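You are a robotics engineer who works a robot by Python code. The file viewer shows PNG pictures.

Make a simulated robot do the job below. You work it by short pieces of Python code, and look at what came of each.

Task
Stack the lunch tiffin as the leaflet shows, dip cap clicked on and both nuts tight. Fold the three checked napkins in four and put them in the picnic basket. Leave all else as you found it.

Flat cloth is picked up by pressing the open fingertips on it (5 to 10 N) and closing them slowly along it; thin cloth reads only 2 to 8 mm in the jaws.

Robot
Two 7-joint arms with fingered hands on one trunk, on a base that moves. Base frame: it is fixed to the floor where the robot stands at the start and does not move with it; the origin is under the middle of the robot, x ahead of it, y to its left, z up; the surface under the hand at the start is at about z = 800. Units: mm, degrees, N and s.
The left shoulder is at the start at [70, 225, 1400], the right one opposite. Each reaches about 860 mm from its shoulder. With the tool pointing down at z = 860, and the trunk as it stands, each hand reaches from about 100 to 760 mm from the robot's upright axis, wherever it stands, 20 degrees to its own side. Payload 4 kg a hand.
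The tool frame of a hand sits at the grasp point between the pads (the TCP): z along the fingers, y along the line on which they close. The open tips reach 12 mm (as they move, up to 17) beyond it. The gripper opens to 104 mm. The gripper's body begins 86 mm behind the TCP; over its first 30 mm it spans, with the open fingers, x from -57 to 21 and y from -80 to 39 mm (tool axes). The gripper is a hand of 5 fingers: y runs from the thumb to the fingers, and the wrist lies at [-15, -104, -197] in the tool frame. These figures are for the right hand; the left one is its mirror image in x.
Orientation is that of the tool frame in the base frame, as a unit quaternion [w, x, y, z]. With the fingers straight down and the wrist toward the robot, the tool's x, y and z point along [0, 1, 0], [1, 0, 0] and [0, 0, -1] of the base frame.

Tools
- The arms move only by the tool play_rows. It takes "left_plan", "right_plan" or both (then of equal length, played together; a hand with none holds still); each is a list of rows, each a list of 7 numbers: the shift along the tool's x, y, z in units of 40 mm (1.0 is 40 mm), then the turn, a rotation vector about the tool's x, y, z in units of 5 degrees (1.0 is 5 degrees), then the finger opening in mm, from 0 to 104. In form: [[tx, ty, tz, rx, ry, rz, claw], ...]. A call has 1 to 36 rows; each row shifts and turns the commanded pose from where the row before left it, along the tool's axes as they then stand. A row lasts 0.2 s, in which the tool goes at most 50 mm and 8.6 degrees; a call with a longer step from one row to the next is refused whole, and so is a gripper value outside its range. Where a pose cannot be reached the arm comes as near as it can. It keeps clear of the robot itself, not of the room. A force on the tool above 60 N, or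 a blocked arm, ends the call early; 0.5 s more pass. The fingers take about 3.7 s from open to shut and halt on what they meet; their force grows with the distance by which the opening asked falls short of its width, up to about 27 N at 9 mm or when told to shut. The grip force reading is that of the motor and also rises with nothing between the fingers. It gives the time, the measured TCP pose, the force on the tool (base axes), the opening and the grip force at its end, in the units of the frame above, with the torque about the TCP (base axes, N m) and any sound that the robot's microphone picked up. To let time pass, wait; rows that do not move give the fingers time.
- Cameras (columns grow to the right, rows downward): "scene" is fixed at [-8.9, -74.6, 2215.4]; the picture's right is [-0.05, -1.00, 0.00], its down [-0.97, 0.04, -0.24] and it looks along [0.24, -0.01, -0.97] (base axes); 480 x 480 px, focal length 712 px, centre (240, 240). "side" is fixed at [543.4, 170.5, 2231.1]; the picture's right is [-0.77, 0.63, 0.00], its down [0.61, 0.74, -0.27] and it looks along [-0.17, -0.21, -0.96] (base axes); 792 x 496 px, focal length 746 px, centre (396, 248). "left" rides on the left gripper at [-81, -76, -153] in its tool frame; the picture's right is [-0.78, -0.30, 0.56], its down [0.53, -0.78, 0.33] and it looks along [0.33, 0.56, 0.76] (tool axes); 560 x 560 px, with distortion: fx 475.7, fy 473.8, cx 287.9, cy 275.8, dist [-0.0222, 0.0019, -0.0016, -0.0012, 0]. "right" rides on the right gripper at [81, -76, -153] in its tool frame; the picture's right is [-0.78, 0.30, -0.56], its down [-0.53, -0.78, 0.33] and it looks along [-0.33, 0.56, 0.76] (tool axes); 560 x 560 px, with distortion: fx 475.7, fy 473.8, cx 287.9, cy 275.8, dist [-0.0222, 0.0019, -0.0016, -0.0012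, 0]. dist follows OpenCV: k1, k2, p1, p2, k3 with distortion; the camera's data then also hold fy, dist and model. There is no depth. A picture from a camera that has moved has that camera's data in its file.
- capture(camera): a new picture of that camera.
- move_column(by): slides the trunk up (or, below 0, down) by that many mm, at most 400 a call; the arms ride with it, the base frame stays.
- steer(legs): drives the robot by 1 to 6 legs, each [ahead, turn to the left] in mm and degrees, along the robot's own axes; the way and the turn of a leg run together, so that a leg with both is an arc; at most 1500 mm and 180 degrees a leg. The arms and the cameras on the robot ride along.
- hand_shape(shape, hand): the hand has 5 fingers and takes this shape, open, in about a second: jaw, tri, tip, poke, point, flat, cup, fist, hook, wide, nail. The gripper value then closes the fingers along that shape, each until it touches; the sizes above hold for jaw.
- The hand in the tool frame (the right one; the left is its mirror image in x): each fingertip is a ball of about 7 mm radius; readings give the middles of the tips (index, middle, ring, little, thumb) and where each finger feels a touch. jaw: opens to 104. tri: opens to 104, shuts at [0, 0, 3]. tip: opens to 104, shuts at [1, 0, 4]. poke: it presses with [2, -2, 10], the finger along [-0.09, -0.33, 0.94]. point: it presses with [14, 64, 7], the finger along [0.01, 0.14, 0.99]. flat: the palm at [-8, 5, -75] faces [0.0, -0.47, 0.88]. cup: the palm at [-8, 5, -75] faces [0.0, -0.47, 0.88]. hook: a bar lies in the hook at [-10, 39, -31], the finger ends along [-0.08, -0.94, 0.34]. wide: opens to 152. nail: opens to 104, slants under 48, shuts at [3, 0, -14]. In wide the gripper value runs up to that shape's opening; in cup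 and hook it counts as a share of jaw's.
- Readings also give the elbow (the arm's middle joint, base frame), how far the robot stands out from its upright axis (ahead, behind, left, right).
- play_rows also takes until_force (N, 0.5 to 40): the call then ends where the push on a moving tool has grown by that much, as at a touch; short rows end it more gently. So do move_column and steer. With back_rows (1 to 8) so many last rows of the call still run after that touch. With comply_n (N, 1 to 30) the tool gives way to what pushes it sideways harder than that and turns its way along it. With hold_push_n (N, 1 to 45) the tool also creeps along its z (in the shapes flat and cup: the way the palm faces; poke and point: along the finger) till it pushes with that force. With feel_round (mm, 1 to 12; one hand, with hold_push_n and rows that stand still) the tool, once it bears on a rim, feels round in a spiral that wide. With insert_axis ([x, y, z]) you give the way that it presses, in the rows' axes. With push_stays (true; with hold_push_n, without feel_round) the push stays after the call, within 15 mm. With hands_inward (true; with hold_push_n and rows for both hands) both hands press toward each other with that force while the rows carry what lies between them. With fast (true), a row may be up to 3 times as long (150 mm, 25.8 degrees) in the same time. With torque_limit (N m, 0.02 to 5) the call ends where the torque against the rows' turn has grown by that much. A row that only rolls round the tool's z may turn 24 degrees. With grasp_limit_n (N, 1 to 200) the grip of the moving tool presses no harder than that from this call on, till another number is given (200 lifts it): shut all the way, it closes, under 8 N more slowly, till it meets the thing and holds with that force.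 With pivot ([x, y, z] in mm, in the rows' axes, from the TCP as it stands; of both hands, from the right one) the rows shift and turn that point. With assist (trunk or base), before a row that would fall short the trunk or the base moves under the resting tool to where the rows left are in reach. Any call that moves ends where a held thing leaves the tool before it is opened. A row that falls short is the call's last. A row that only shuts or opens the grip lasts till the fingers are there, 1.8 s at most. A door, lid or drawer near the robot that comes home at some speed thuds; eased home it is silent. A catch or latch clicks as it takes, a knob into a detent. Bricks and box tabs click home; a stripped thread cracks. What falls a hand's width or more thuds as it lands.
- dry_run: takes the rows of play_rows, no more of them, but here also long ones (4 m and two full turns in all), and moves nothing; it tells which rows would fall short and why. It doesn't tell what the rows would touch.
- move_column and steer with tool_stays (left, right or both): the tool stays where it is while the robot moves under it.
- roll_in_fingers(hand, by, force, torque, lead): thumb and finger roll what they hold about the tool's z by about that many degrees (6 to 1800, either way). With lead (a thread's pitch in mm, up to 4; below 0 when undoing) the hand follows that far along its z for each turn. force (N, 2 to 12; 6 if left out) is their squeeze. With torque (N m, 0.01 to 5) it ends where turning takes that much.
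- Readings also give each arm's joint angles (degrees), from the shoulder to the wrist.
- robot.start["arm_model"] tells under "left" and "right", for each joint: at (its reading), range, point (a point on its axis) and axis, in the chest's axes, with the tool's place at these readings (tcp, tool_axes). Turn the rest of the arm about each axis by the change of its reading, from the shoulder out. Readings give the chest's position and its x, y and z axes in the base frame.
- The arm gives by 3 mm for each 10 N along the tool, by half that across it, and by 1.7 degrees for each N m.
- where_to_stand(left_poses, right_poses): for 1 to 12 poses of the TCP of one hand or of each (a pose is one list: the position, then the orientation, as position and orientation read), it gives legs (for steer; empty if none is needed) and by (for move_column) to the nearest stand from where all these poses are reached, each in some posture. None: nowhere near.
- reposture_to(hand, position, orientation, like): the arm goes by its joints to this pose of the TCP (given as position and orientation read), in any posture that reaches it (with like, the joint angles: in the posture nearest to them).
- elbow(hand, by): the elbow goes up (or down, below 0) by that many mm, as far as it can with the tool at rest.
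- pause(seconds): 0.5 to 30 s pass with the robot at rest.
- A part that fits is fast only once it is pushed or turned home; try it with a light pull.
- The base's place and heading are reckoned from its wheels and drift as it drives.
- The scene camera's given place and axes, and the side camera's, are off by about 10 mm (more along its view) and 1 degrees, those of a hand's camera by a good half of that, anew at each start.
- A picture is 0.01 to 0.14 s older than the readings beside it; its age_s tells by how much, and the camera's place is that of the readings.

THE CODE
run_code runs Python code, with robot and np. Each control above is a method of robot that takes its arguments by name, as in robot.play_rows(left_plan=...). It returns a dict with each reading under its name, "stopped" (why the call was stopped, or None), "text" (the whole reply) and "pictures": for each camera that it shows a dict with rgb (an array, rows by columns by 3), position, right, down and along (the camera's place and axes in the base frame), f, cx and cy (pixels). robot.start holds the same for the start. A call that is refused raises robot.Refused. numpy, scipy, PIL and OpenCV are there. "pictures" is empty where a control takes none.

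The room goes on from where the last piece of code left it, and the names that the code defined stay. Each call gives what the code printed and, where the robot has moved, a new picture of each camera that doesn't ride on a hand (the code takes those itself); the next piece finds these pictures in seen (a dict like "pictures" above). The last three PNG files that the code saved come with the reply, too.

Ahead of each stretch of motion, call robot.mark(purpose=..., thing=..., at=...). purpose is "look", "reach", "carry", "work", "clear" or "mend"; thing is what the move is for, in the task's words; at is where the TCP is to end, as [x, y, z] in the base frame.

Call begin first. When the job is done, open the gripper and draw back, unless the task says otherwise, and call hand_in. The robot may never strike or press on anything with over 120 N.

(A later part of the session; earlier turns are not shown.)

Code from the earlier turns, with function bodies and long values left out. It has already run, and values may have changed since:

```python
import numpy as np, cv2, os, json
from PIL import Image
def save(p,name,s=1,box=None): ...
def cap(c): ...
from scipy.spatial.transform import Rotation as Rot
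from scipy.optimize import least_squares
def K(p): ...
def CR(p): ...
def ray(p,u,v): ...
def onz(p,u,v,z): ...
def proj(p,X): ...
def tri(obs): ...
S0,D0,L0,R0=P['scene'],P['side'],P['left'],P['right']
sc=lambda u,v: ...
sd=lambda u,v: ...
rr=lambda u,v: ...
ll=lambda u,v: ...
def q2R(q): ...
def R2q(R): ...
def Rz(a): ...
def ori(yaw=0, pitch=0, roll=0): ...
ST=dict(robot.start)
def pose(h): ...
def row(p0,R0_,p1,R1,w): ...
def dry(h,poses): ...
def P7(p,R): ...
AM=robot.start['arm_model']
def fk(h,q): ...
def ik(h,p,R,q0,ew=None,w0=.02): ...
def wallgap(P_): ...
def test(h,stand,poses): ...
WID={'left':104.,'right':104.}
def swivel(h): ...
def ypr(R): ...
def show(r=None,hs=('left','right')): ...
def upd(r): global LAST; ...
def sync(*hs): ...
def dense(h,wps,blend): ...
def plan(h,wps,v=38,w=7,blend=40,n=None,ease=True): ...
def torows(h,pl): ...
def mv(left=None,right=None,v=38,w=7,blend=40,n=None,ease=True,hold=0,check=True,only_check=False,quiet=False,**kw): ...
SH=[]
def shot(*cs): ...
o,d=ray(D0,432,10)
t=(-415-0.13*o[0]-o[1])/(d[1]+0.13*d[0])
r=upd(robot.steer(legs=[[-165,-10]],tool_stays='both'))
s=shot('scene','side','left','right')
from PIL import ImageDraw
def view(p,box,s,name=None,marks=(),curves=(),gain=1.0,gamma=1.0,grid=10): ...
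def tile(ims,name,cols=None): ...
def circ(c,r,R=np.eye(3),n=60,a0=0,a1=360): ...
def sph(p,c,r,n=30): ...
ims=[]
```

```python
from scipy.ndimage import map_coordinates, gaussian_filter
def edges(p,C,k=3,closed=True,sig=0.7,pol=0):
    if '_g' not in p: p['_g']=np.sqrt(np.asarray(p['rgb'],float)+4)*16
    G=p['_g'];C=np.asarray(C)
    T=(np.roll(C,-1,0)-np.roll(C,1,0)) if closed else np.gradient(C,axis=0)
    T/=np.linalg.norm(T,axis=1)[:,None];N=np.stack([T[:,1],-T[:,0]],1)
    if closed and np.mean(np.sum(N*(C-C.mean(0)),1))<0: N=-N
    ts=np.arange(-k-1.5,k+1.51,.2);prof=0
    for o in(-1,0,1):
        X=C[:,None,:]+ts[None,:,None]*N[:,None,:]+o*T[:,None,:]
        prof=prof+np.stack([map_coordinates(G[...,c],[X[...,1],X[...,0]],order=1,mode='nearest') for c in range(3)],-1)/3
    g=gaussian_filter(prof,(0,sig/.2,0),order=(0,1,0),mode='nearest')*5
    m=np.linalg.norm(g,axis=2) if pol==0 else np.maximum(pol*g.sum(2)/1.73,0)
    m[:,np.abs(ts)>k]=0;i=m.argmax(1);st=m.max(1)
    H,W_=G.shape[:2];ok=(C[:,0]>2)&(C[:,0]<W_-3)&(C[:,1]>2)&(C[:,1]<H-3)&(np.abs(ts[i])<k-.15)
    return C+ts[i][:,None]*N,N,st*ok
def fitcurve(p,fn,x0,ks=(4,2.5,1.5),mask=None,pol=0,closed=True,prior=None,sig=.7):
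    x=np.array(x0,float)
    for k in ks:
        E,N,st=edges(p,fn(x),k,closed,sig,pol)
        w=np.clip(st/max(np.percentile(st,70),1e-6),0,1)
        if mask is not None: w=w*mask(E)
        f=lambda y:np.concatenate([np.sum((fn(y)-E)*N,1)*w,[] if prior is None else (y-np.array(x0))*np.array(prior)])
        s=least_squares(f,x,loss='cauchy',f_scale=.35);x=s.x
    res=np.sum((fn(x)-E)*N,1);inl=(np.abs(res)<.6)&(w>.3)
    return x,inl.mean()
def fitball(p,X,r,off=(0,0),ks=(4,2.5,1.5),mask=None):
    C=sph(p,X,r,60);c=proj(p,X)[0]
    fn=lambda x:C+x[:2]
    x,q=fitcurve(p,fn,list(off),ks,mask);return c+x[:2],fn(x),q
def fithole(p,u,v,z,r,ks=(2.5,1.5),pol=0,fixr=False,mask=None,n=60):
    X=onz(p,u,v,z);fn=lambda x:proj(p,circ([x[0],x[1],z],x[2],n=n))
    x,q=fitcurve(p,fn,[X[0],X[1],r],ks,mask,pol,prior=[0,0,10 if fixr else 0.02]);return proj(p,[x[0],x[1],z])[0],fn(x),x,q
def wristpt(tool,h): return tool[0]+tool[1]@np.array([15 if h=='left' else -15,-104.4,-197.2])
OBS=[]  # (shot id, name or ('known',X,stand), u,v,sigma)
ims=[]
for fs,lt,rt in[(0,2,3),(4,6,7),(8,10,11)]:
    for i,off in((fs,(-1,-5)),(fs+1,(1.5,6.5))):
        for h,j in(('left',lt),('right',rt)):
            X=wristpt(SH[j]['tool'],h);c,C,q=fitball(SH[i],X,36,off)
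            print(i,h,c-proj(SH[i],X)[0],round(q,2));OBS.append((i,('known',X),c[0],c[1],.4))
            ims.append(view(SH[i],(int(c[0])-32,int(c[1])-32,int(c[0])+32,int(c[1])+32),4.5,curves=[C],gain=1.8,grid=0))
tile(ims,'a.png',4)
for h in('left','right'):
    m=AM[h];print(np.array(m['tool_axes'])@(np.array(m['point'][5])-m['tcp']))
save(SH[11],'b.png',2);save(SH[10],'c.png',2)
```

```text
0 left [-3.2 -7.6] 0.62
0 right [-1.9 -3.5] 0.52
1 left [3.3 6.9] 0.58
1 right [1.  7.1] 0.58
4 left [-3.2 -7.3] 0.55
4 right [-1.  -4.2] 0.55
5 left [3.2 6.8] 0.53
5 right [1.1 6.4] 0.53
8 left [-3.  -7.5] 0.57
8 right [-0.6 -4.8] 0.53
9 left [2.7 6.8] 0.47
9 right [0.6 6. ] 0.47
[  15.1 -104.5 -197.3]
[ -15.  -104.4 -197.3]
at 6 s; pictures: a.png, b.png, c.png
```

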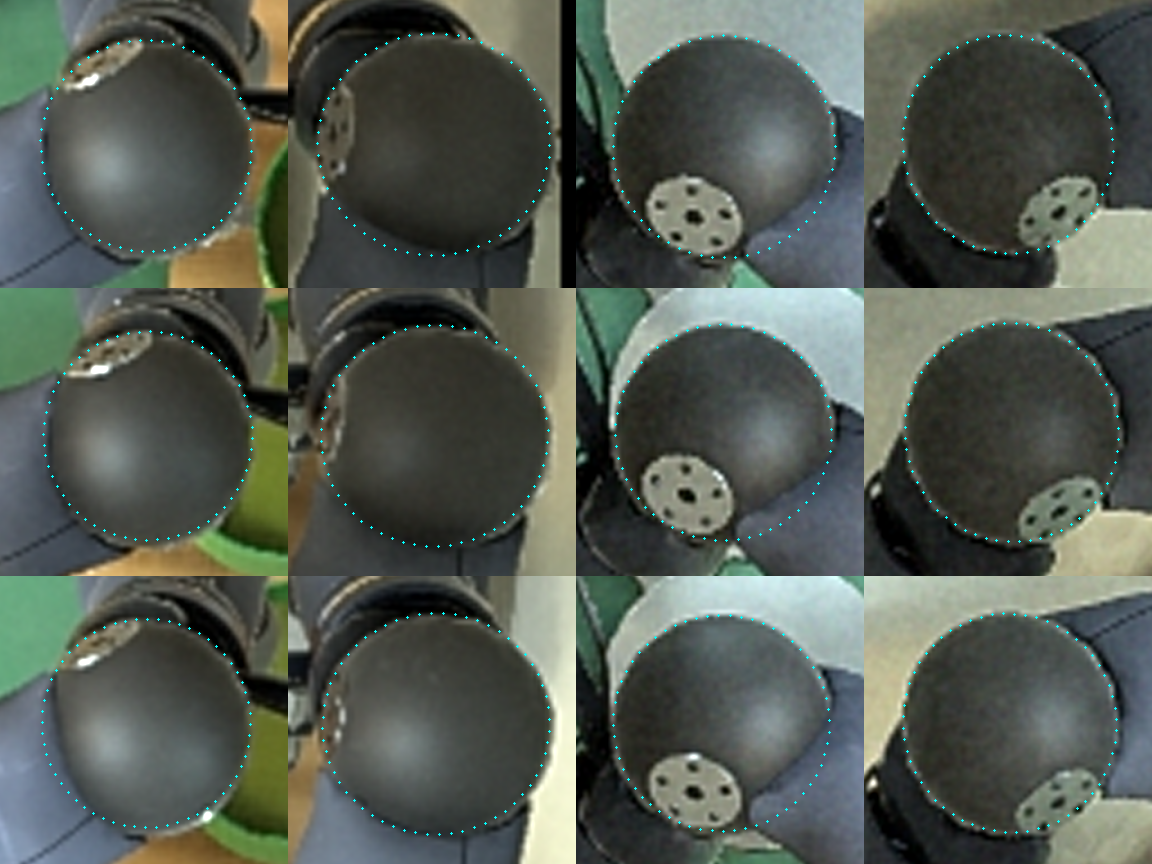

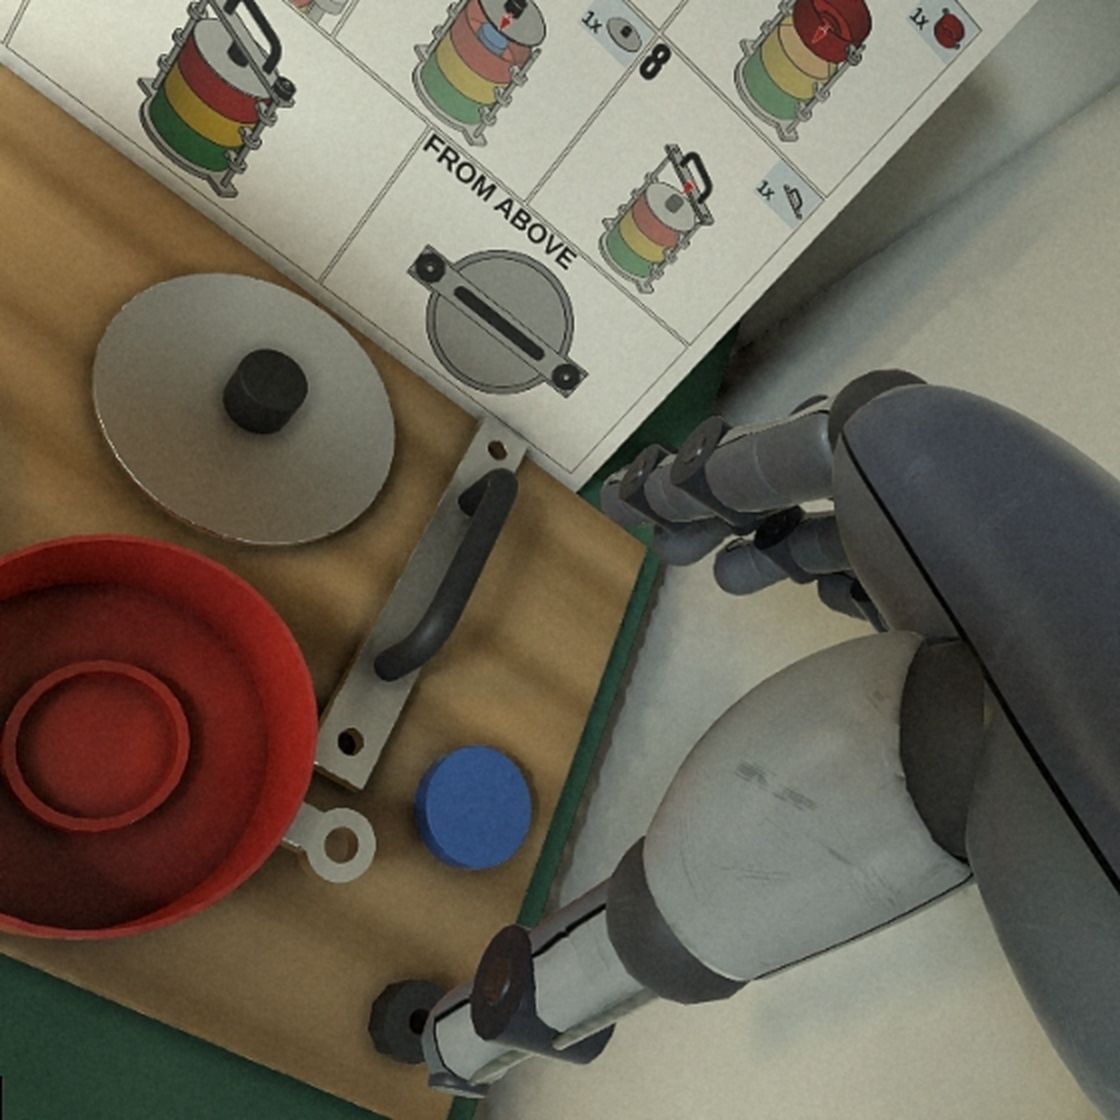

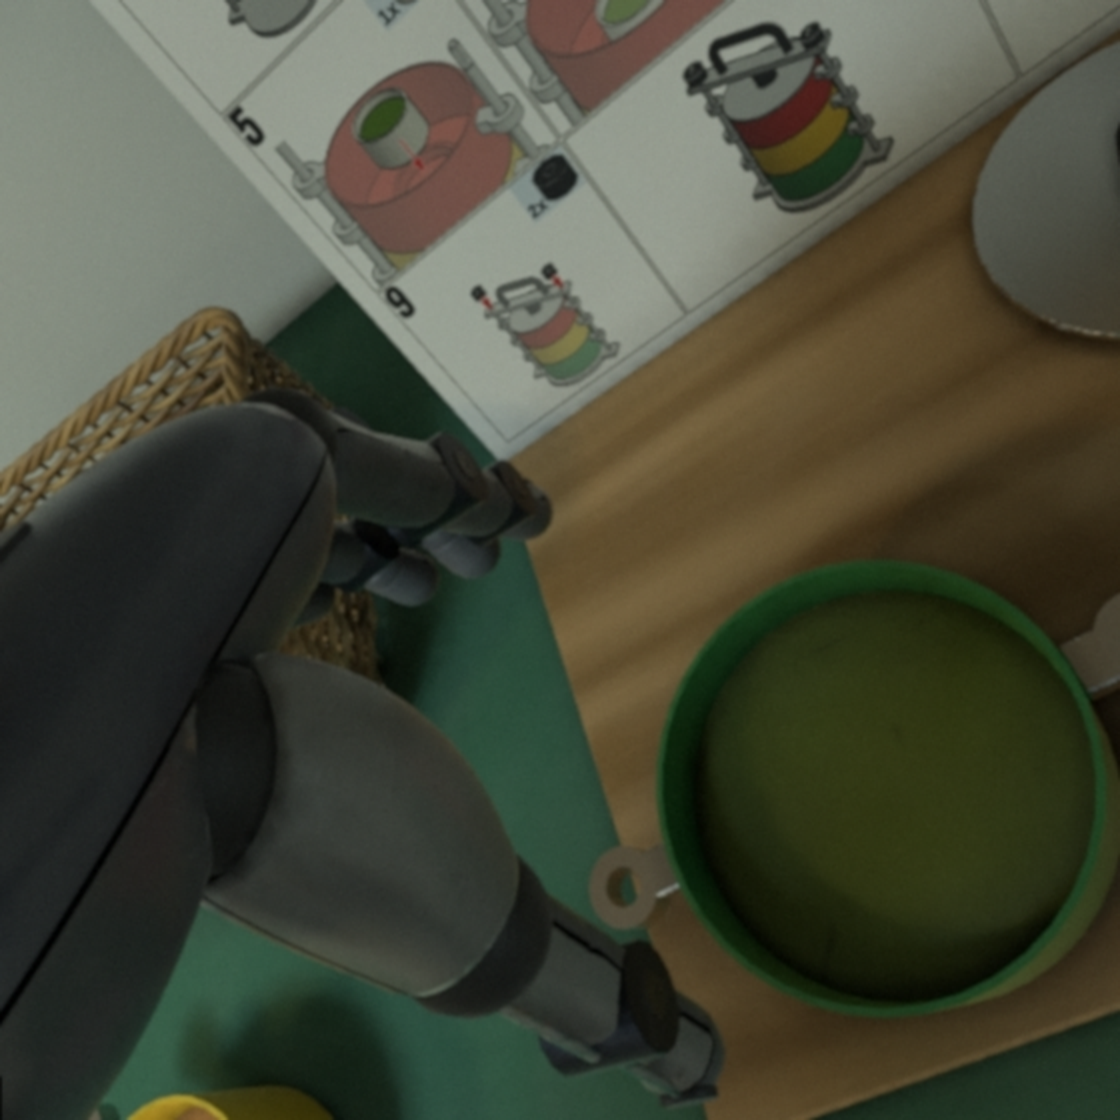

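```python
CAL={c:np.zeros(6) for c in('scene','side','left','right')};OFF={0:np.zeros(3)}
STAND=lambda i:0 if i<8 else SH[i].get('stand',1)
REF=1
def stT(st,OFF_):
    if st==REF or st not in OFF_: return np.eye(3),np.zeros(3)
    o=OFF_[st];R=Rz(o[2]);c=np.array([350,-100,0.]);return R,c-R@c+np.array([o[0],o[1],0])
def cam(p,CAL_=None,OFF_=None):
    if isinstance(p,int): p=SH[p]
    CAL_=CAL_ or CAL;OFF_=OFF_ or OFF
    if '_R' not in p: p['_R']=CR(p)
    if '_g' not in p: p['_g']=np.sqrt(np.asarray(p['rgb'],float)+4)*16
    c=CAL_[p['cam']];R=p['_R'];pos=np.array(p['position'],float)+R.T@c[:3];R=Rot.from_rotvec(np.radians(c[3:6])).as_matrix()@R
    if p['cam'] in('left','right'):
        A,t=stT(STAND(p['id']),OFF_);pos=A@pos+t;R=R@A.T
    q=dict(p);q.update(position=pos,right=R[0],down=R[1],along=R[2]);return q
def CR(p):
    R=np.array([p['right'],p['down'],p['along']],float);return 1.5*R-.5*R@R.T@R
PTS={}
def bundle(verbose=True):
    names=sorted({o[1] for o in OBS if isinstance(o[1],str)})
    names=[n for n in names if len({(SH[o[0]]['cam'] if SH[o[0]]['cam'] in('scene','side') else o[0]) for o in OBS if isinstance(o[1],str) and o[1]==n})>1]
    for n in names:
        if n not in PTS: PTS[n]=tri([(cam(o[0]),o[2],o[3]) for o in OBS if isinstance(o[1],str) and o[1]==n])[0]
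    cs=list(CAL);sts=list(OFF);ob=[o for o in OBS if not isinstance(o[1],str) or o[1] in names]
    by={}
    for o in ob: by.setdefault(o[0],[]).append(o)
    hand=[i for i in by if SH[i]['cam'] in('left','right')]
    def un(x):
        C={c:x[6*i:6*i+6] for i,c in enumerate(cs)};k=24;O={s:x[k+3*i:k+3*i+3] for i,s in enumerate(sts)};k+=3*len(sts)
        Pn={n:x[k+3*i:k+3*i+3] for i,n in enumerate(names)};k+=3*len(names);J={i:x[k+3*j:k+3*j+3] for j,i in enumerate(hand)};return C,O,Pn,J
    def f(x,det=False):
        C,O,Pn,J=un(x);e=[];dd=[]
        for i,L in by.items():
            q=cam(i,C,O);A,t=stT(STAND(i),O)
            X=np.array([Pn[o[1]]+J.get(i,0) if isinstance(o[1],str) else A@o[1][1]+t for o in L])
            d=proj(q,X)-np.array([o[2:4] for o in L]);e.append((d/np.array([o[4] for o in L])[:,None]).ravel());dd+=list(zip(L,d))
        if det: return dd
        for c in cs: e.append(C[c]/(np.array([7,7,12,.7,.7,.7]) if c in('scene','side') else np.array([3.5,3.5,5,.4,.4,.4])))
        for s in sts: e.append(O[s]/np.array([4,4,.4]))
        for i in hand: e.append(J[i]/.4)
        return np.concatenate(e)
    x0=np.concatenate([CAL[c] for c in cs]+[OFF[s] for s in sts]+[PTS[n] for n in names]+[np.zeros(3*len(hand))])
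    s=least_squares(f,x0,loss='soft_l1',f_scale=1.5,max_nfev=25,x_scale='jac');C,O,Pn,J=un(s.x);CAL.update(C);OFF.update(O);PTS.update(Pn)
    sdv=np.sqrt(np.diag(np.linalg.pinv(s.jac.T@s.jac)));_,_,Ps,_=un(sdv)
    if verbose:
        for c in cs: print(c,np.round(CAL[c],2).tolist())
        print(OFF,'cost',s.cost,len(s.fun))
        for n in names: print(n,PTS[n],'+-',Ps[n])
        for o,d in f(s.x,True):
            if np.linalg.norm(d)/o[4]>2.8: print('  resid',o[0],o[1] if isinstance(o[1],str) else 'known',d)
OBS=[]
def addball(i,j,h,off=(0,0)):
    X=wristpt(SH[j]['tool'],h) if isinstance(j,int) else wristpt(j,h);p=cam(i);C=sph(p,X,35.6,60);c=proj(p,X)[0]
    x,q=fitcurve(p,lambda x:c+x[:2]+(C-c)*(1+x[2]/24),[*off,0],(3,2,1.3),prior=[0,0,1.]);OBS.append((i,('known',X),c[0]+x[0],c[1]+x[1],.5));return x,q
for fs,lt,rt in[(0,2,3),(4,6,7),(8,10,11)]:
    for h,j,o1,o2 in(('left',lt,(-2.5,-6),(3,6.8)),('right',rt,(-1,-4.3),(1,6.5))):
        print(addball(fs,j,h,o1),addball(fs+1,j,h,o2))
for i,L in[(10,[(0,260.5,254),(1,235,273.8),(2,205,288),(4,339,522)]),(11,[(0,315,247.5),(1,340.5,267),(2,371,283),(4,233,519)])]:
    tp,tR=SH[i]['tool']
    for k,u,v in L: OBS.append((i,('known',tp+tR@np.array(SH[i]['tips'][k])),u,v,1.5 if k<4 else 4))
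k4=lambda u,v:(180+u/4-.375,v/4-.375);k35=lambda u,v:(200+u/3.5-.36,100+v/3.5-.36);k16=lambda u,v:(u/1.6-.19,v/1.6-.19);k2=lambda u,v:(u/2-.25,v/2-.25);k8=lambda u,v:(150+u/4-.375,120+v/4-.375)
F=[('redR',840,11.5,[(0,k4(744,856)),(1,k35(367,323)),(3,k16(192,565)),(7,k16(272,678)),(11,k2(341,845))]),
('redL',840,11.5,[(8,k8(541,344)),(1,k35(514,555))]),
('greenR',840,11.5,[(0,k4(356,803)),(1,k35(533,613))]),
('greenL',840,11.5,[(2,k16(637,734)),(6,k16(500,715)),(10,k2(619,886)),(9,(397,347))]),
('hnear',803,5,[(0,k4(730,790)),(1,k35(311,388)),(3,k16(221,502)),(7,k16(279,594)),(11,k2(350,740))]),
('hfar',803,5,[(0,k4(748,497)),(3,k16(376,307)),(7,k16(397,359)),(11,k2(497,448))]),
('cap',808,22.5,[(0,k4(850,795)),(1,k35(253,303)),(3,k16(322,573)),(7,k16(383,647)),(11,k2(479,807))]),
('lid',803,60,[(8,k8(670,100)),(3,k16(172,240)),(7,k16(192,322)),(11,k2(241,403))]),
('green',850,60,[(0,k4(197,785)),(6,k16(710,628)),(10,k2(881,776))]),
('yelF',830,11.5,[(8,(50.4,179.4)),(9,(480,483))]),
('yelN',830,11.5,[(8,(94,243)),(9,(503.4,396))]),
('cup',812,21.5,[(8,k8(680,663)),(9,(389.5,190.5))]),
('nut1',815,13,[(0,k4(858,950)),(1,k35(370,222)),(3,k16(245,729))])]
ims=[]
for n,z,r_,L in F:
    for i,(u,v) in L:
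        big=r_>30 and SH[i]['cam'] in('left','right')
        c,C,x,q=fithole(cam(i),u,v,z,r_,ks=(7,4,2,1.5) if big else(2,1.5,1.2));print(n,i,c.round(1),x,round(q,2))
        OBS.append((i,n,c[0],c[1],.35 if SH[i]['cam'] in('scene','side') else .7))
        R_=int(np.abs(C-c).max()*1.3+3);ims.append(view(SH[i],(int(c[0])-R_,int(c[1])-R_,int(c[0])+R_,int(c[1])+R_),80/R_,curves=[C[::2]],gain=1.6,grid=0))
tile(ims,'a.png',8)
```

```text
(array([-3.4, -7.3,  0.7]), np.float64(0.6666666666666666)) (array([3.3, 6.9, 0.2]), np.float64(0.5666666666666667))
(array([-1.6, -3.1,  0.7]), np.float64(0.48333333333333334)) (array([1.4, 6.9, 0.6]), np.float64(0.75))
(array([-3.7, -6.8,  0.9]), np.float64(0.7)) (array([3.2, 6.9, 0.3]), np.float64(0.5666666666666667))
(array([-1.2, -3.9,  0.7]), np.float64(0.5666666666666667)) (array([1.3, 6.6, 0.8]), np.float64(0.8833333333333333))
(array([-3.1, -7.2,  0.5]), np.float64(0.6)) (array([2.7, 7.2, 0.7]), np.float64(0.5833333333333334))
(array([-0.8, -4.1,  0.9]), np.float64(0.65)) (array([0.7, 6.4, 0.8]), np.float64(0.8))
redR 0 [365.2 213.5] [ 370.4 -343.8   12.9] 0.82
redR 1 [304.6 191.7] [ 363.1 -334.5   12.4] 0.85
redR 3 [119.6 352.4] [ 364.6 -346.7   12.4] 0.8
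redR 7 [169.6 423.7] [ 362.6 -348.4   12.4] 0.82
redR 11 [170.3 421.9] [ 362.5 -347.9   12.4] 0.82
redL 8 [284.9 205.8] [ 394.  -183.7   12.5] 0.85
redL 1 [346.5 258.6] [ 383.8 -174.7   12.4] 0.83
greenR 0 [268.4 200.3] [ 407.  -151.    12.5] 0.83
greenR 1 [351.8 275. ] [ 396.1 -142.6   12.3] 0.8
greenL 2 [398.9 457.8] [416.4  11.6  12.4] 0.82
greenL 6 [312.  446.6] [418.   12.4  12.4] 0.77
greenL 10 [310.9 442.9] [418.   12.7  12.5] 0.78
greenL 9 [396.3 346.8] [417.5  17.8  12.2] 0.82
hnear 0 [362.1 197.2] [ 416.  -347.6    3.7] 1.0
hnear 1 [288.1 210.6] [ 408.5 -336.9    3.8] 1.0
hnear 3 [138. 314.] [ 410.5 -349.6    5.2] 1.0
hnear 7 [174.3 371.4] [ 408.7 -351.     5.2] 1.0
hnear 11 [175.  370.4] [ 408.6 -350.7    5.3] 1.0
hfar 0 [366.6 124.2] [ 577.3 -371.3    3.4] 1.0
hfar 3 [235.  192.3] [ 573.  -372.6    5.1] 0.78
hfar 7 [248.  224.9] [ 571.3 -373.9    5.1] 1.0
hfar 11 [248.2 224.8] [ 571.1 -373.6    5.1] 1.0
cap 0 [392.  198.1] [ 409.7 -408.2   24.6] 0.87
cap 1 [271.8 186.8] [ 403.8 -396.6   24.5] 0.97
cap 3 [201.4 356.8] [ 403.6 -410.3   24.7] 0.93
cap 7 [239.6 403.3] [ 402.2 -411.2   24.6] 0.85
cap 11 [236.8 404.5] [ 399.3 -408.4   21.8] 0.45
lid 8 [316.8 144.9] [ 535.6 -262.    62.9] 0.97
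lid 3 [115.  149.9] [ 531.4 -262.3   63.5] 0.83
lid 7 [127.1 201.9] [ 529.3 -264.    63.4] 0.9
lid 11 [127.7 201.5] [ 529.2 -263.6   63.4] 0.88
green 0 [228.8 195.4] [417.9 -71.8  60. ] 0.57
green 6 [428.  389.6] [405.3 -70.6  58.8] 0.77
green 10 [442.6 385.7] [399.8 -77.5  58.1] 0.35
yelF 8 [ 51.2 180.5] [472.7 290.1  11.4] 0.63
yelF 9 [479.6 483.5] [456.7 301.   12.3] 0.83
yelN 8 [ 93.4 243.1] [336.9 203.4  11.9] 0.47
yelN 9 [503.1 395.2] [320.9 211.1  12.2] 0.82
cup 8 [320.9 285.2] [ 233.8 -247.7   21.3] 0.73
cup 9 [388.3 190.1] [ 226.6 -240.3   21.7] 0.65
nut1 0 [393.8 238. ] [ 323.3 -401.9   15.2] 0.8
nut1 1 [305.  163.1] [ 321.5 -392.1   13.4] 0.8
nut1 3 [151.9 455.4] [ 318.7 -405.2   14. ] 0.68
at 6 s; pictures: a.png
```

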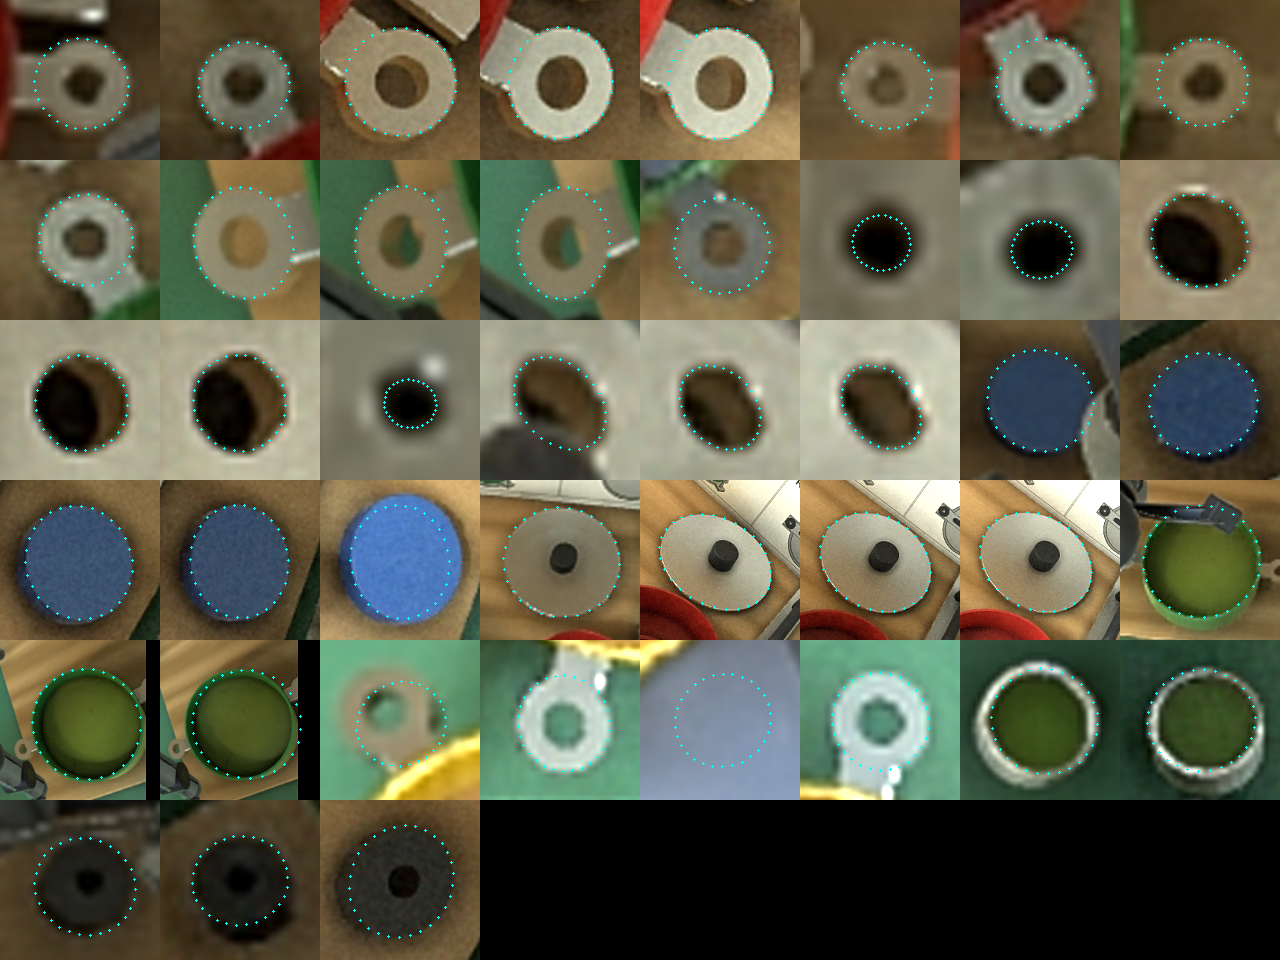

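```python
OBS=[o for o in OBS if not(isinstance(o[1],str) and(o[1] in('green','cup','nut1') or(o[1],o[0]) in[('cap',11),('yelF',8),('yelN',8)]))]
for n,i,u,v in[('yelF',0,49.8,179.2),('yelN',0,93.8,243.3)]:
    c,C,x,q=fithole(cam(i),u,v,830,12.3,ks=(2,1.5,1.2),fixr=True);print(n,c,q);OBS.append((i,n,c[0],c[1],.5))
for n,L in[('lfBL',[(8,(196.2,101.2)),(2,k16(530,335)),(6,k16(411,351)),(10,k2(507,441))]),
 ('lfN1',[(8,k4(619,392)),(3,k16(336,158)),(7,k16(343,213)),(11,k2(429,266))]),
 ('lfN2',[(8,k4(775,408)),(3,k16(437,256)),(7,k16(453,302)),(11,k2(566,377))]),
 ('lfG1',[(8,k4(259,415)),(2,k16(698,240)),(6,k16(555,252)),(10,k2(687,311))]),
 ('lfG2',[(8,k4(544,443)),(6,k16(825,63)),(10,k2(1019,76)),(3,k16(253,163)),(7,k16(257,224)),(11,k2(322,282))]),
 ('nut1h',[(0,k4(858,950)),(1,k35(370,222)),(3,k16(245,729))]),
 ('rodR',[(8,k8(533,652)),(9,(330+293/3-.33,551/3-.33))])]:
    for i,(u,v) in L: OBS.append((i,n,u,v,.7 if SH[i]['cam'] in('scene','side') else 1.2))
bundle()
```

```text
yelF [ 48.9 178.7] 0.8666666666666667
yelN [ 92.2 242.1] 0.6333333333333333
scene [1.7, 1.47, 10.92, 0.41, -0.16, 0.72]
side [0.65, -1.6, 8.22, -0.46, 0.21, -0.35]
left [0.7, -2.55, -5.73, -0.09, -0.15, 0.28]
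right [-0.76, -0.1, -1.9, 0.15, 0.02, 0.53]
{0: array([-0.4,  0.6, -0. ])} cost 13.909788637776455 207
cap [ 397.9 -407.5  815.9] +- [1.2 1.3 2.7]
greenL [413.8   4.8 850.7] +- [1.  0.9 2.1]
greenR [ 391.8 -154.1  850.2] +- [1.1 1.  3.1]
hfar [ 562.3 -369.2  811.4] +- [2.1 1.4 3.2]
hnear [ 402.9 -347.4  813.7] +- [1.2 1.1 2.5]
lfBL [624.4 -16.3 817.4] +- [3.9 1.8 4.8]
lfG1 [ 618.1 -113.6  809.9] +- [3.4 1.2 4.3]
lfG2 [ 598.6 -264.1  808.2] +- [2.6 1.3 3.4]
lfN1 [ 611.1 -300.3  841.5] +- [3.  1.3 3.7]
lfN2 [ 599.6 -380.9  840.7] +- [3.  1.7 3.8]
lid [ 519.1 -261.9  813.6] +- [1.9 1.1 3.1]
nut1h [ 315.2 -403.9  820.8] +- [1.3 1.9 5.2]
redL [ 379.4 -186.1  850. ] +- [1.1 1.  3.1]
redR [ 358.1 -344.3  851.2] +- [1.  1.  2.3]
rodR [ 201.1 -164.8  993.6] +- [1.1 1.2 4. ]
yelF [454.2 284.  840.4] +- [1.4 1.5 4.7]
yelN [319.9 195.8 841.4] +- [1.2 1.3 4.3]
at 6 s; pictures: none, as the robot has not moved
```

```python
G=(PTS['greenL']+PTS['greenR'])/2;Rd=(PTS['redL']+PTS['redR'])/2;Y=(PTS['yelF']+PTS['yelN'])/2
for n,a,b in[('g','greenL','greenR'),('r','redL','redR'),('y','yelF','yelN')]:
    d=PTS[a]-PTS[b];print(n,(PTS[a]+PTS[b])/2,np.linalg.norm(d),np.degrees(np.arctan2(d[1],d[0]))-90)
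p=cam(10);p2=cam(11)
x,q=fitcurve(p,lambda x:proj(p,circ([G[0],G[1],x[0]],x[1],n=120)),[858,60],(8,5,3,1.5));print(x,q)
view(p,(280,250,560,530),3.5,'a.png',curves=[proj(p,circ([G[0],G[1],x[0]],x[1],n=120))],gain=1.8,grid=20)
x,q=fitcurve(p2,lambda x:proj(p2,circ([Rd[0],Rd[1],x[0]],x[1],n=120)),[858,60],(8,5,3,1.5));print(x,q)
view(p2,(0,240,280,520),3.5,'b.png',curves=[proj(p2,circ([Rd[0],Rd[1],x[0]],x[1],n=120)),proj(p2,circ([Rd[0],Rd[1],810],x[1],n=60))],gain=1.6,grid=20)
p=cam(8);c,C,x,q=fithole(p,236.7,294.2,804,66,ks=(3,2,1.5));print('plate',x,q)
tile([view(p,(180,255,300,335),9,curves=[C],gain=1.3)],'c.png')
for z in(985,995,1005):print(onz(p,*k8(168,609),z),onz(p,*k8(533,652),z))
```

```text
g [402.8 -74.7 850.4] 160.36694446770238 -7.880980134609061
r [ 368.8 -265.2  850.6] 159.57659731909607 -7.699500397555511
y [387.1 239.9 840.9] 160.68289241730076 -56.68906655784275
[855.5  58.1] 0.4083333333333333
[857.3  60.3] 0.6
plate [213.1 -85.4  68.4] 0.7333333333333333
[226.6  -6.9 985. ] [ 202.4 -164.9  985. ]
[224.7  -7.5 995. ] [ 200.6 -164.2  995. ]
[ 222.8   -8.1 1005. ] [ 198.9 -163.5 1005. ]
at 6 s; pictures: a.png, b.png, c.png
```

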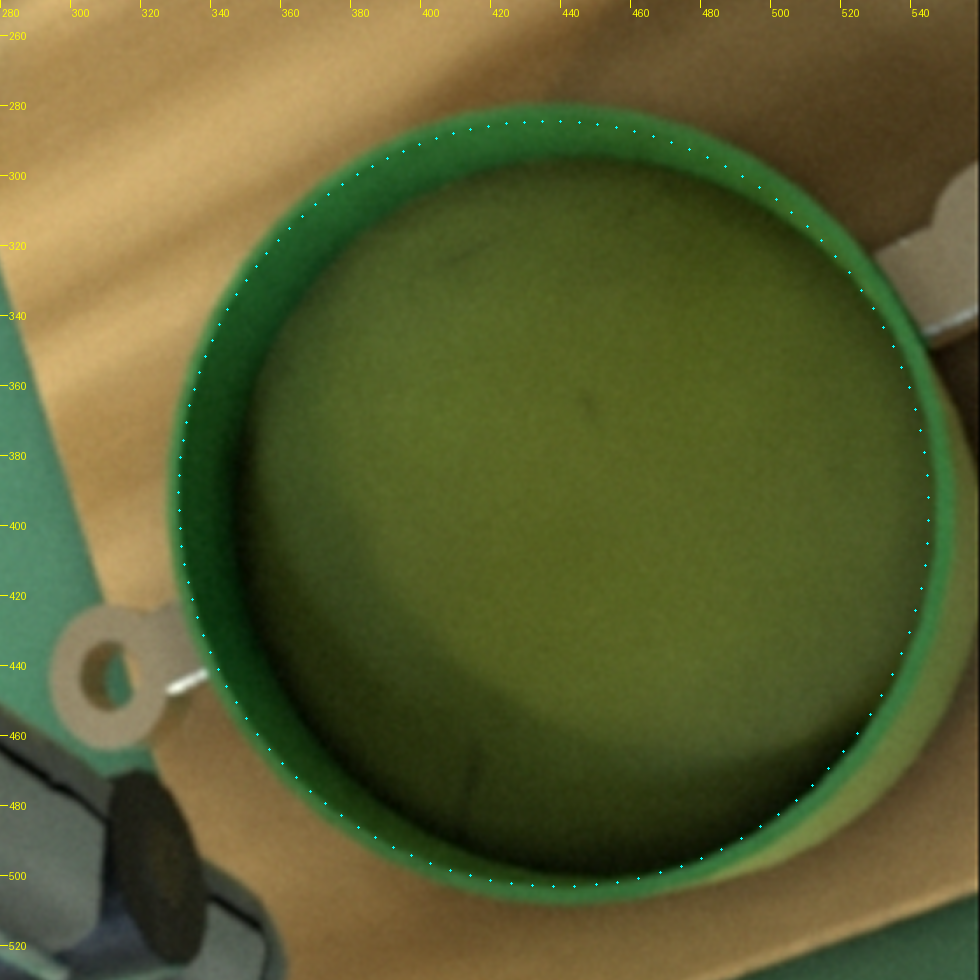

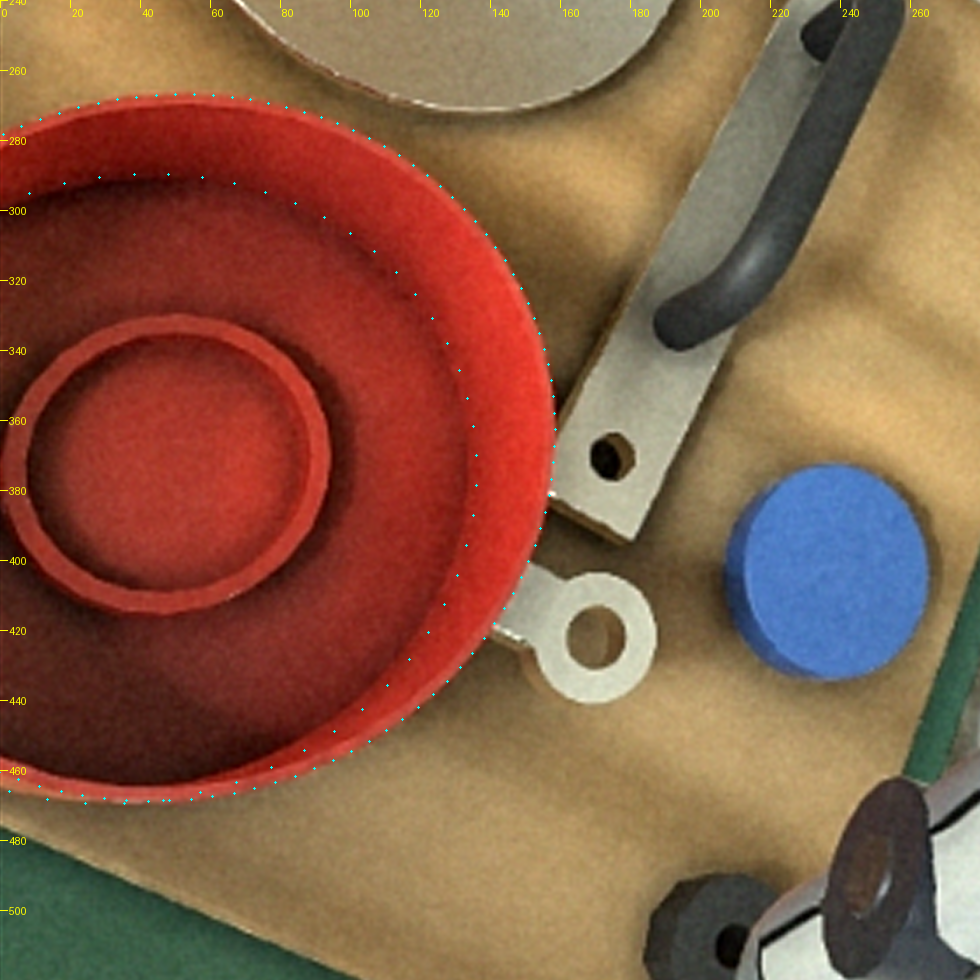

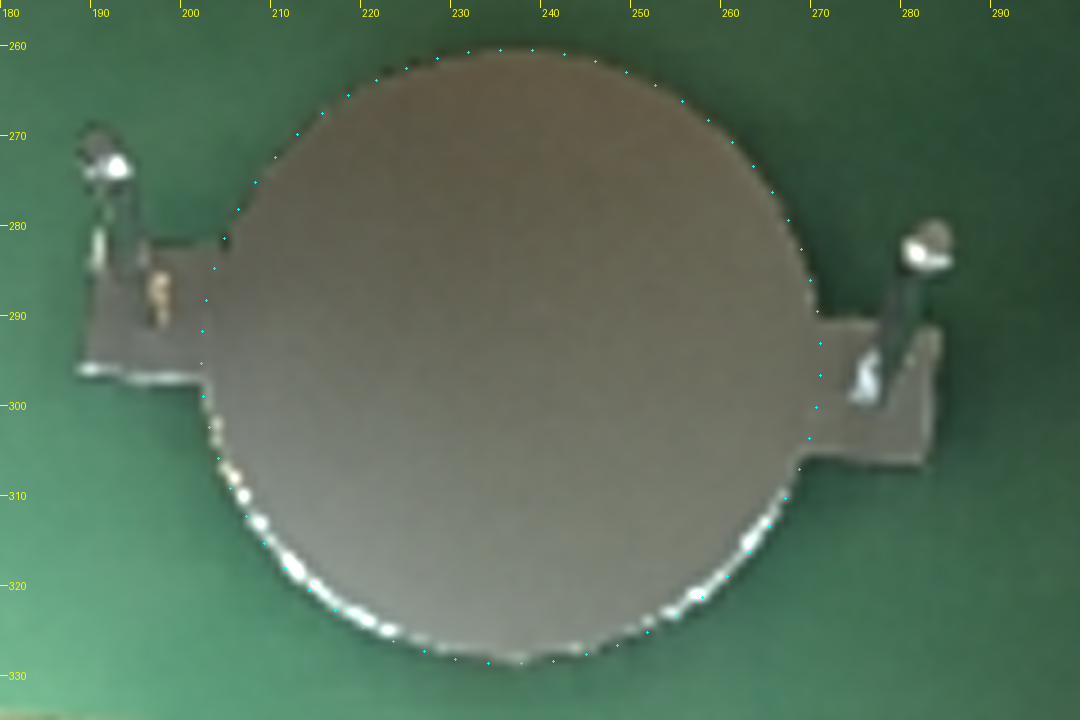

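```python
robot.mark(purpose='reach',thing='green tin',at=[402,-77,838])
r=upd(robot.hand_shape(shape='wide',hand='left'));show(r,('left',));print(ST['left_fingertips']);WID['left']=152
Rg=ori(-8);pg=np.array([G[0],G[1],838])-Rg@[3,0,0]
mv(left=[(pg+[0,0,50],Rg,148)])
print(ST['left_fingertips'])
s=shot('left','side','scene');p=cam(s[0]);tp,tR=pose('left')
view(p,(0,0,560,560),1.8,'a.png',curves=[proj(p,circ([G[0],G[1],857],60.3,n=120))]+[sph(p,tp+tR@np.array(t),7) for t in ST['left_fingertips']],marks=proj(p,[PTS['greenL'],PTS['greenR']]),gain=1.5,grid=50)
```

```text
stopped: None | t 7.3 | {}
left [409.6 -49.1 954.9] ypr [-6.2 -0.2  0. ] dcmd [0. 0. 0.] F [-0.6, -1.0, 2.7] T [0.12, 0.03, -0.1] w 149.3 g 0.1 elbow [153.0, 247.0, 1148.0] gap 675 sw 44 q [37.2, 13.1, -58.0, 82.8, 6.3, -73.8, 59.7]
base [-168.2, 15.9, -10.1] chest [-166.4, 15.2, 1400.3]
[[-5.5, 82.1, -13.0], [10.7, 81.4, -11.9], [27.8, 80.4, -14.4], [45.3, 74.8, -33.7], [-0.3, -82.2, -14.9]]
stopped: None | t 8.5 | {"left joints allow a turn about the tool's z of": [100.0, -50.0]}
left [401.9 -77.7 887.5] ypr [-8.  -0.1 -0.2] dcmd [-0.5 -0.1 -0.5] F [0.6, -1.5, 2.8] T [0.26, 0.3, 0.06] w 148.0 g 0.1 elbow [139.0, 212.0, 1136.0] gap 639 sw 42 q [34.9, 6.8, -60.6, 68.9, 1.0, -63.2, 61.8]
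base [-168.2, 15.9, -10.1] chest [-166.4, 15.0, 1400.3]
[[-5.9, 81.0, -12.1], [11.2, 81.5, -11.0], [27.5, 81.9, -16.0], [45.7, 77.1, -37.2], [-1.3, -82.3, -13.4]]
shots [(12, 'left'), (13, 'side'), (14, 'scene')]
at 8 s; pictures: scene, side, a.png
```

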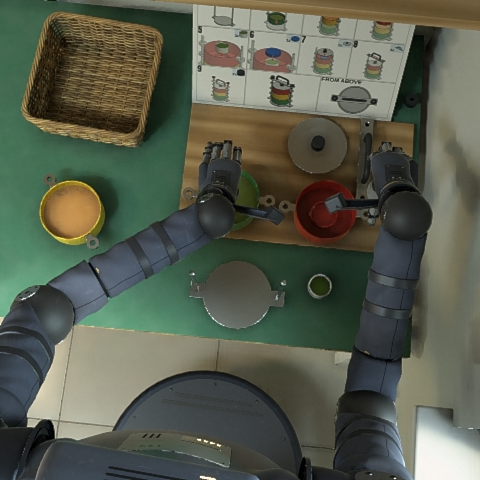

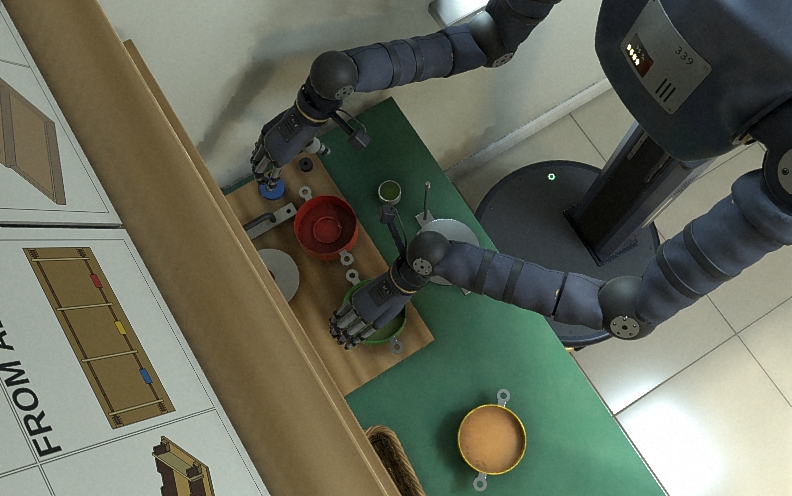

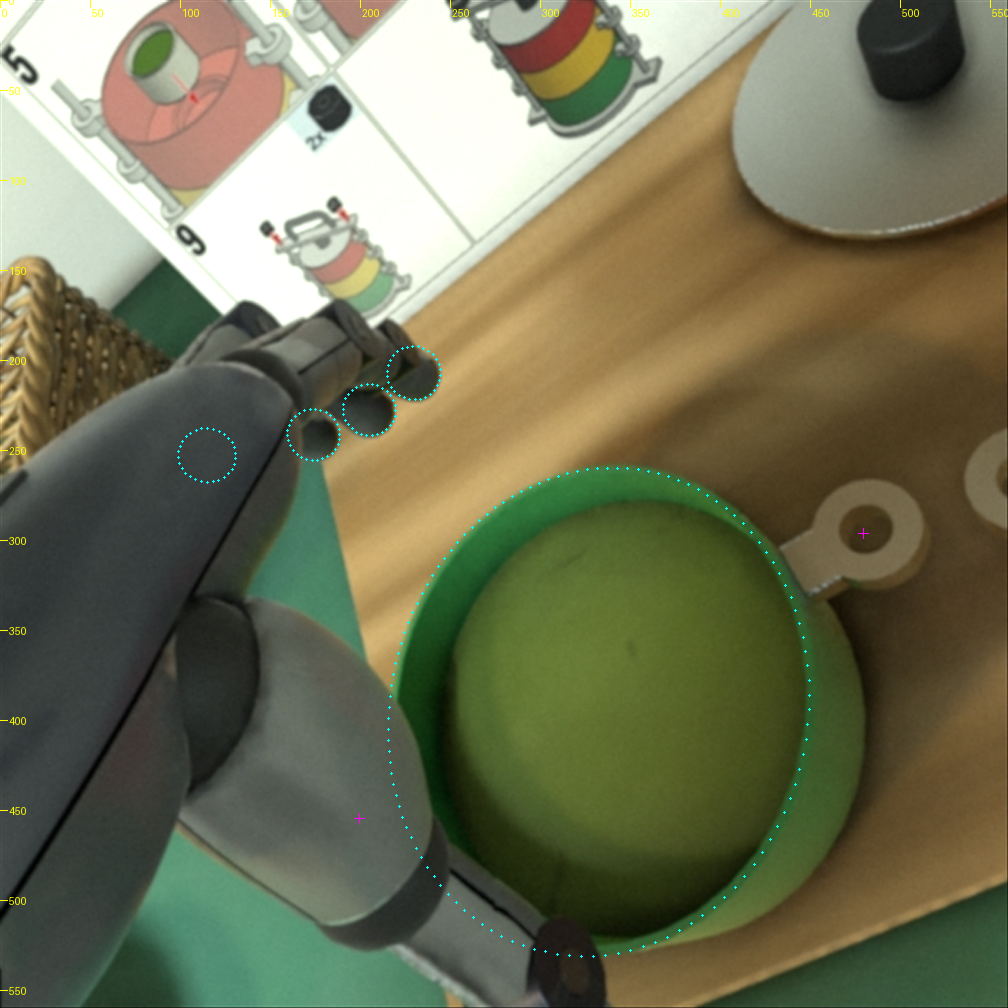

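```python
p=cam(12);c,C,x,q=fithole(p,481,293,850.5,12,ks=(3,2,1.5));print(x,q);OBS.append((12,'greenR',c[0],c[1],.6))
c,C,x,q=fithole(p,*proj(p,PTS['lid'])[0],813.6,62,ks=(4,2,1.5));print(x,q);OBS.append((12,'lid',c[0],c[1],1.5))
OBS.append((12,'lfG1',473/1.8,244/1.8,1.2))
mv(left=[(pg+[0,0,1],Rg,140)],v=25)
robot.mark(purpose='reach',thing='green tin',at=[402,-77,839])
mv(left=[(None,None,100)],hold=2)
print(ST['left_fingertips']);print(LAST['text'])
s=shot('left','side','scene');p=cam(s[0]);tp,tR=pose('left')
view(p,(0,0,560,560),1.8,'a.png',curves=[proj(p,circ([G[0],G[1],857],60.3,n=120))]+[sph(p,tp+tR@np.array(t),7) for t in ST['left_fingertips']],marks=proj(p,[PTS['greenL'],PTS['greenR']]),gain=1.5,grid=50)
view(s[1],(310,220,480,380),5,'b.png',gain=1.5)
```

```text
[ 392.4 -155.1   12.2] 0.8
[ 520.  -264.    62.4] 0.36666666666666664
stopped: None | t 9.8 | {'left_touch': [None, None, None, None, [2.4, -61.2, -17.9]], "left joints allow a turn about the tool's z of": [50.0, -40.0]}
left [402.  -78.  839.9] ypr [-8.  -0.1 -0.2] dcmd [-0.4 -0.4  0.9] F [0.0, 0.4, 2.1] T [0.01, 0.3, -0.19] w 140.2 g 0.2 elbow [131.0, 193.0, 1131.0] gap 619 sw 41 q [33.9, 3.4, -61.0, 57.7, -2.0, -54.5, 63.8]
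base [-168.2, 15.9, -10.1] chest [-167.1, 15.3, 1400.3]
stopped: None | t 11.3 | {'left_mean force': [-0.89, -0.04, 3.61], 'left_touch': [[-6.3, 59.6, -16.2], [10.5, 58.9, 1.0], [24.9, 55.8, -16.9], None, [-1.2, -61.6, -18.3]], 'right_mean force': [0.58, 0.54, -0.39], "left joints allow a turn about the tool's z of": [50.0, -40.0]}
left [402.3 -77.2 840.6] ypr [-8.   0.2 -0.1] dcmd [-0.1  0.4  1.6] F [-2.0, -0.1, 5.4] T [0.05, -0.19, -0.06] w 119.5 g 16.4 elbow [130.0, 195.0, 1131.0] gap 621 sw 41 q [33.7, 3.6, -61.0, 58.1, -2.4, -54.5, 64.1]
base [-168.2, 15.9, -10.1] chest [-167.1, 15.3, 1400.3]
[[-6.6, 67.1, -2.6], [10.7, 63.4, 1.7], [28.2, 61.1, 0.1], [43.2, 58.4, -20.0], [-1.0, -69.0, -4.0]]
time_s: 11.3
left_position: [402.3, -77.2, 840.6]
left_orientation: [0.001, 0.755, 0.656, 0.002]
left_wrist_force: [-2.0, -0.1, 5.4]
left_mean force: [-0.89, -0.04, 3.61]
left_ft_torque: [0.05, -0.19, -0.06]
left_width: 119.5
left_grip_force: 16.4
left_shape: wide
left_fingertips: [[-6.6, 67.1, -2.6], [10.7, 63.4, 1.7], [28.2, 61.1, 0.1], [43.2, 58.4, -20.0], [-1.0, -69.0, -4.0]]
left_touch: [[-6.3, 59.6, -16.2], [10.5, 58.9, 1.0], [24.9, 55.8, -16.9], -, [-1.2, -61.6, -18.3]]
left_joint angles: [33.7, 3.6, -61.0, 58.1, -2.4, -54.5, 64.1]
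left_elbow: [130.0, 195.0, 1131.0]
right_position: [362.1, -329.0, 1012.1]
right_orientation: [0.001, 0.75, 0.662, 0.001]
right_wrist_force: [0.7, 0.7, -0.3]
right_mean force: [0.58, 0.54, -0.39]
right_ft_torque: [-0.08, 0.1, -0.09]
right_width: 103.7
right_grip_force: 0.1
right_shape: jaw
right_fingertips: [[6.5, 58.0, 2.8], [-11.2, 59.1, 3.5], [-28.0, 58.8, 0.1], [-42.6, 56.6, -19.5], [-0.3, -59.2, 1.7]]
right_joint angles: [17.7, 5.5, 2.3, 97.6, 7.8, -78.5, -4.2]
right_elbow: [-25.0, -271.0, 1094.0]
left joints allow a turn about the tool's z of: [50.0, -40.0]
trunk travel left (down, up): [-895.0, 45.0]
robot x, y, heading: [-168.2, 15.9, -10.1]
stands out: [660.0, 270.0, 310.0, 310.0]
chest position: [-167.1, 15.3, 1400.3]
chest axes: [[0.9848, -0.1739, 0.0004], [0.1739, 0.9848, 0.0], [-0.0004, 0.0, 1.0]]
shots [(15, 'left'), (16, 'side'), (17, 'scene')]
at 11 s; pictures: scene, side, a.png, b.png
```

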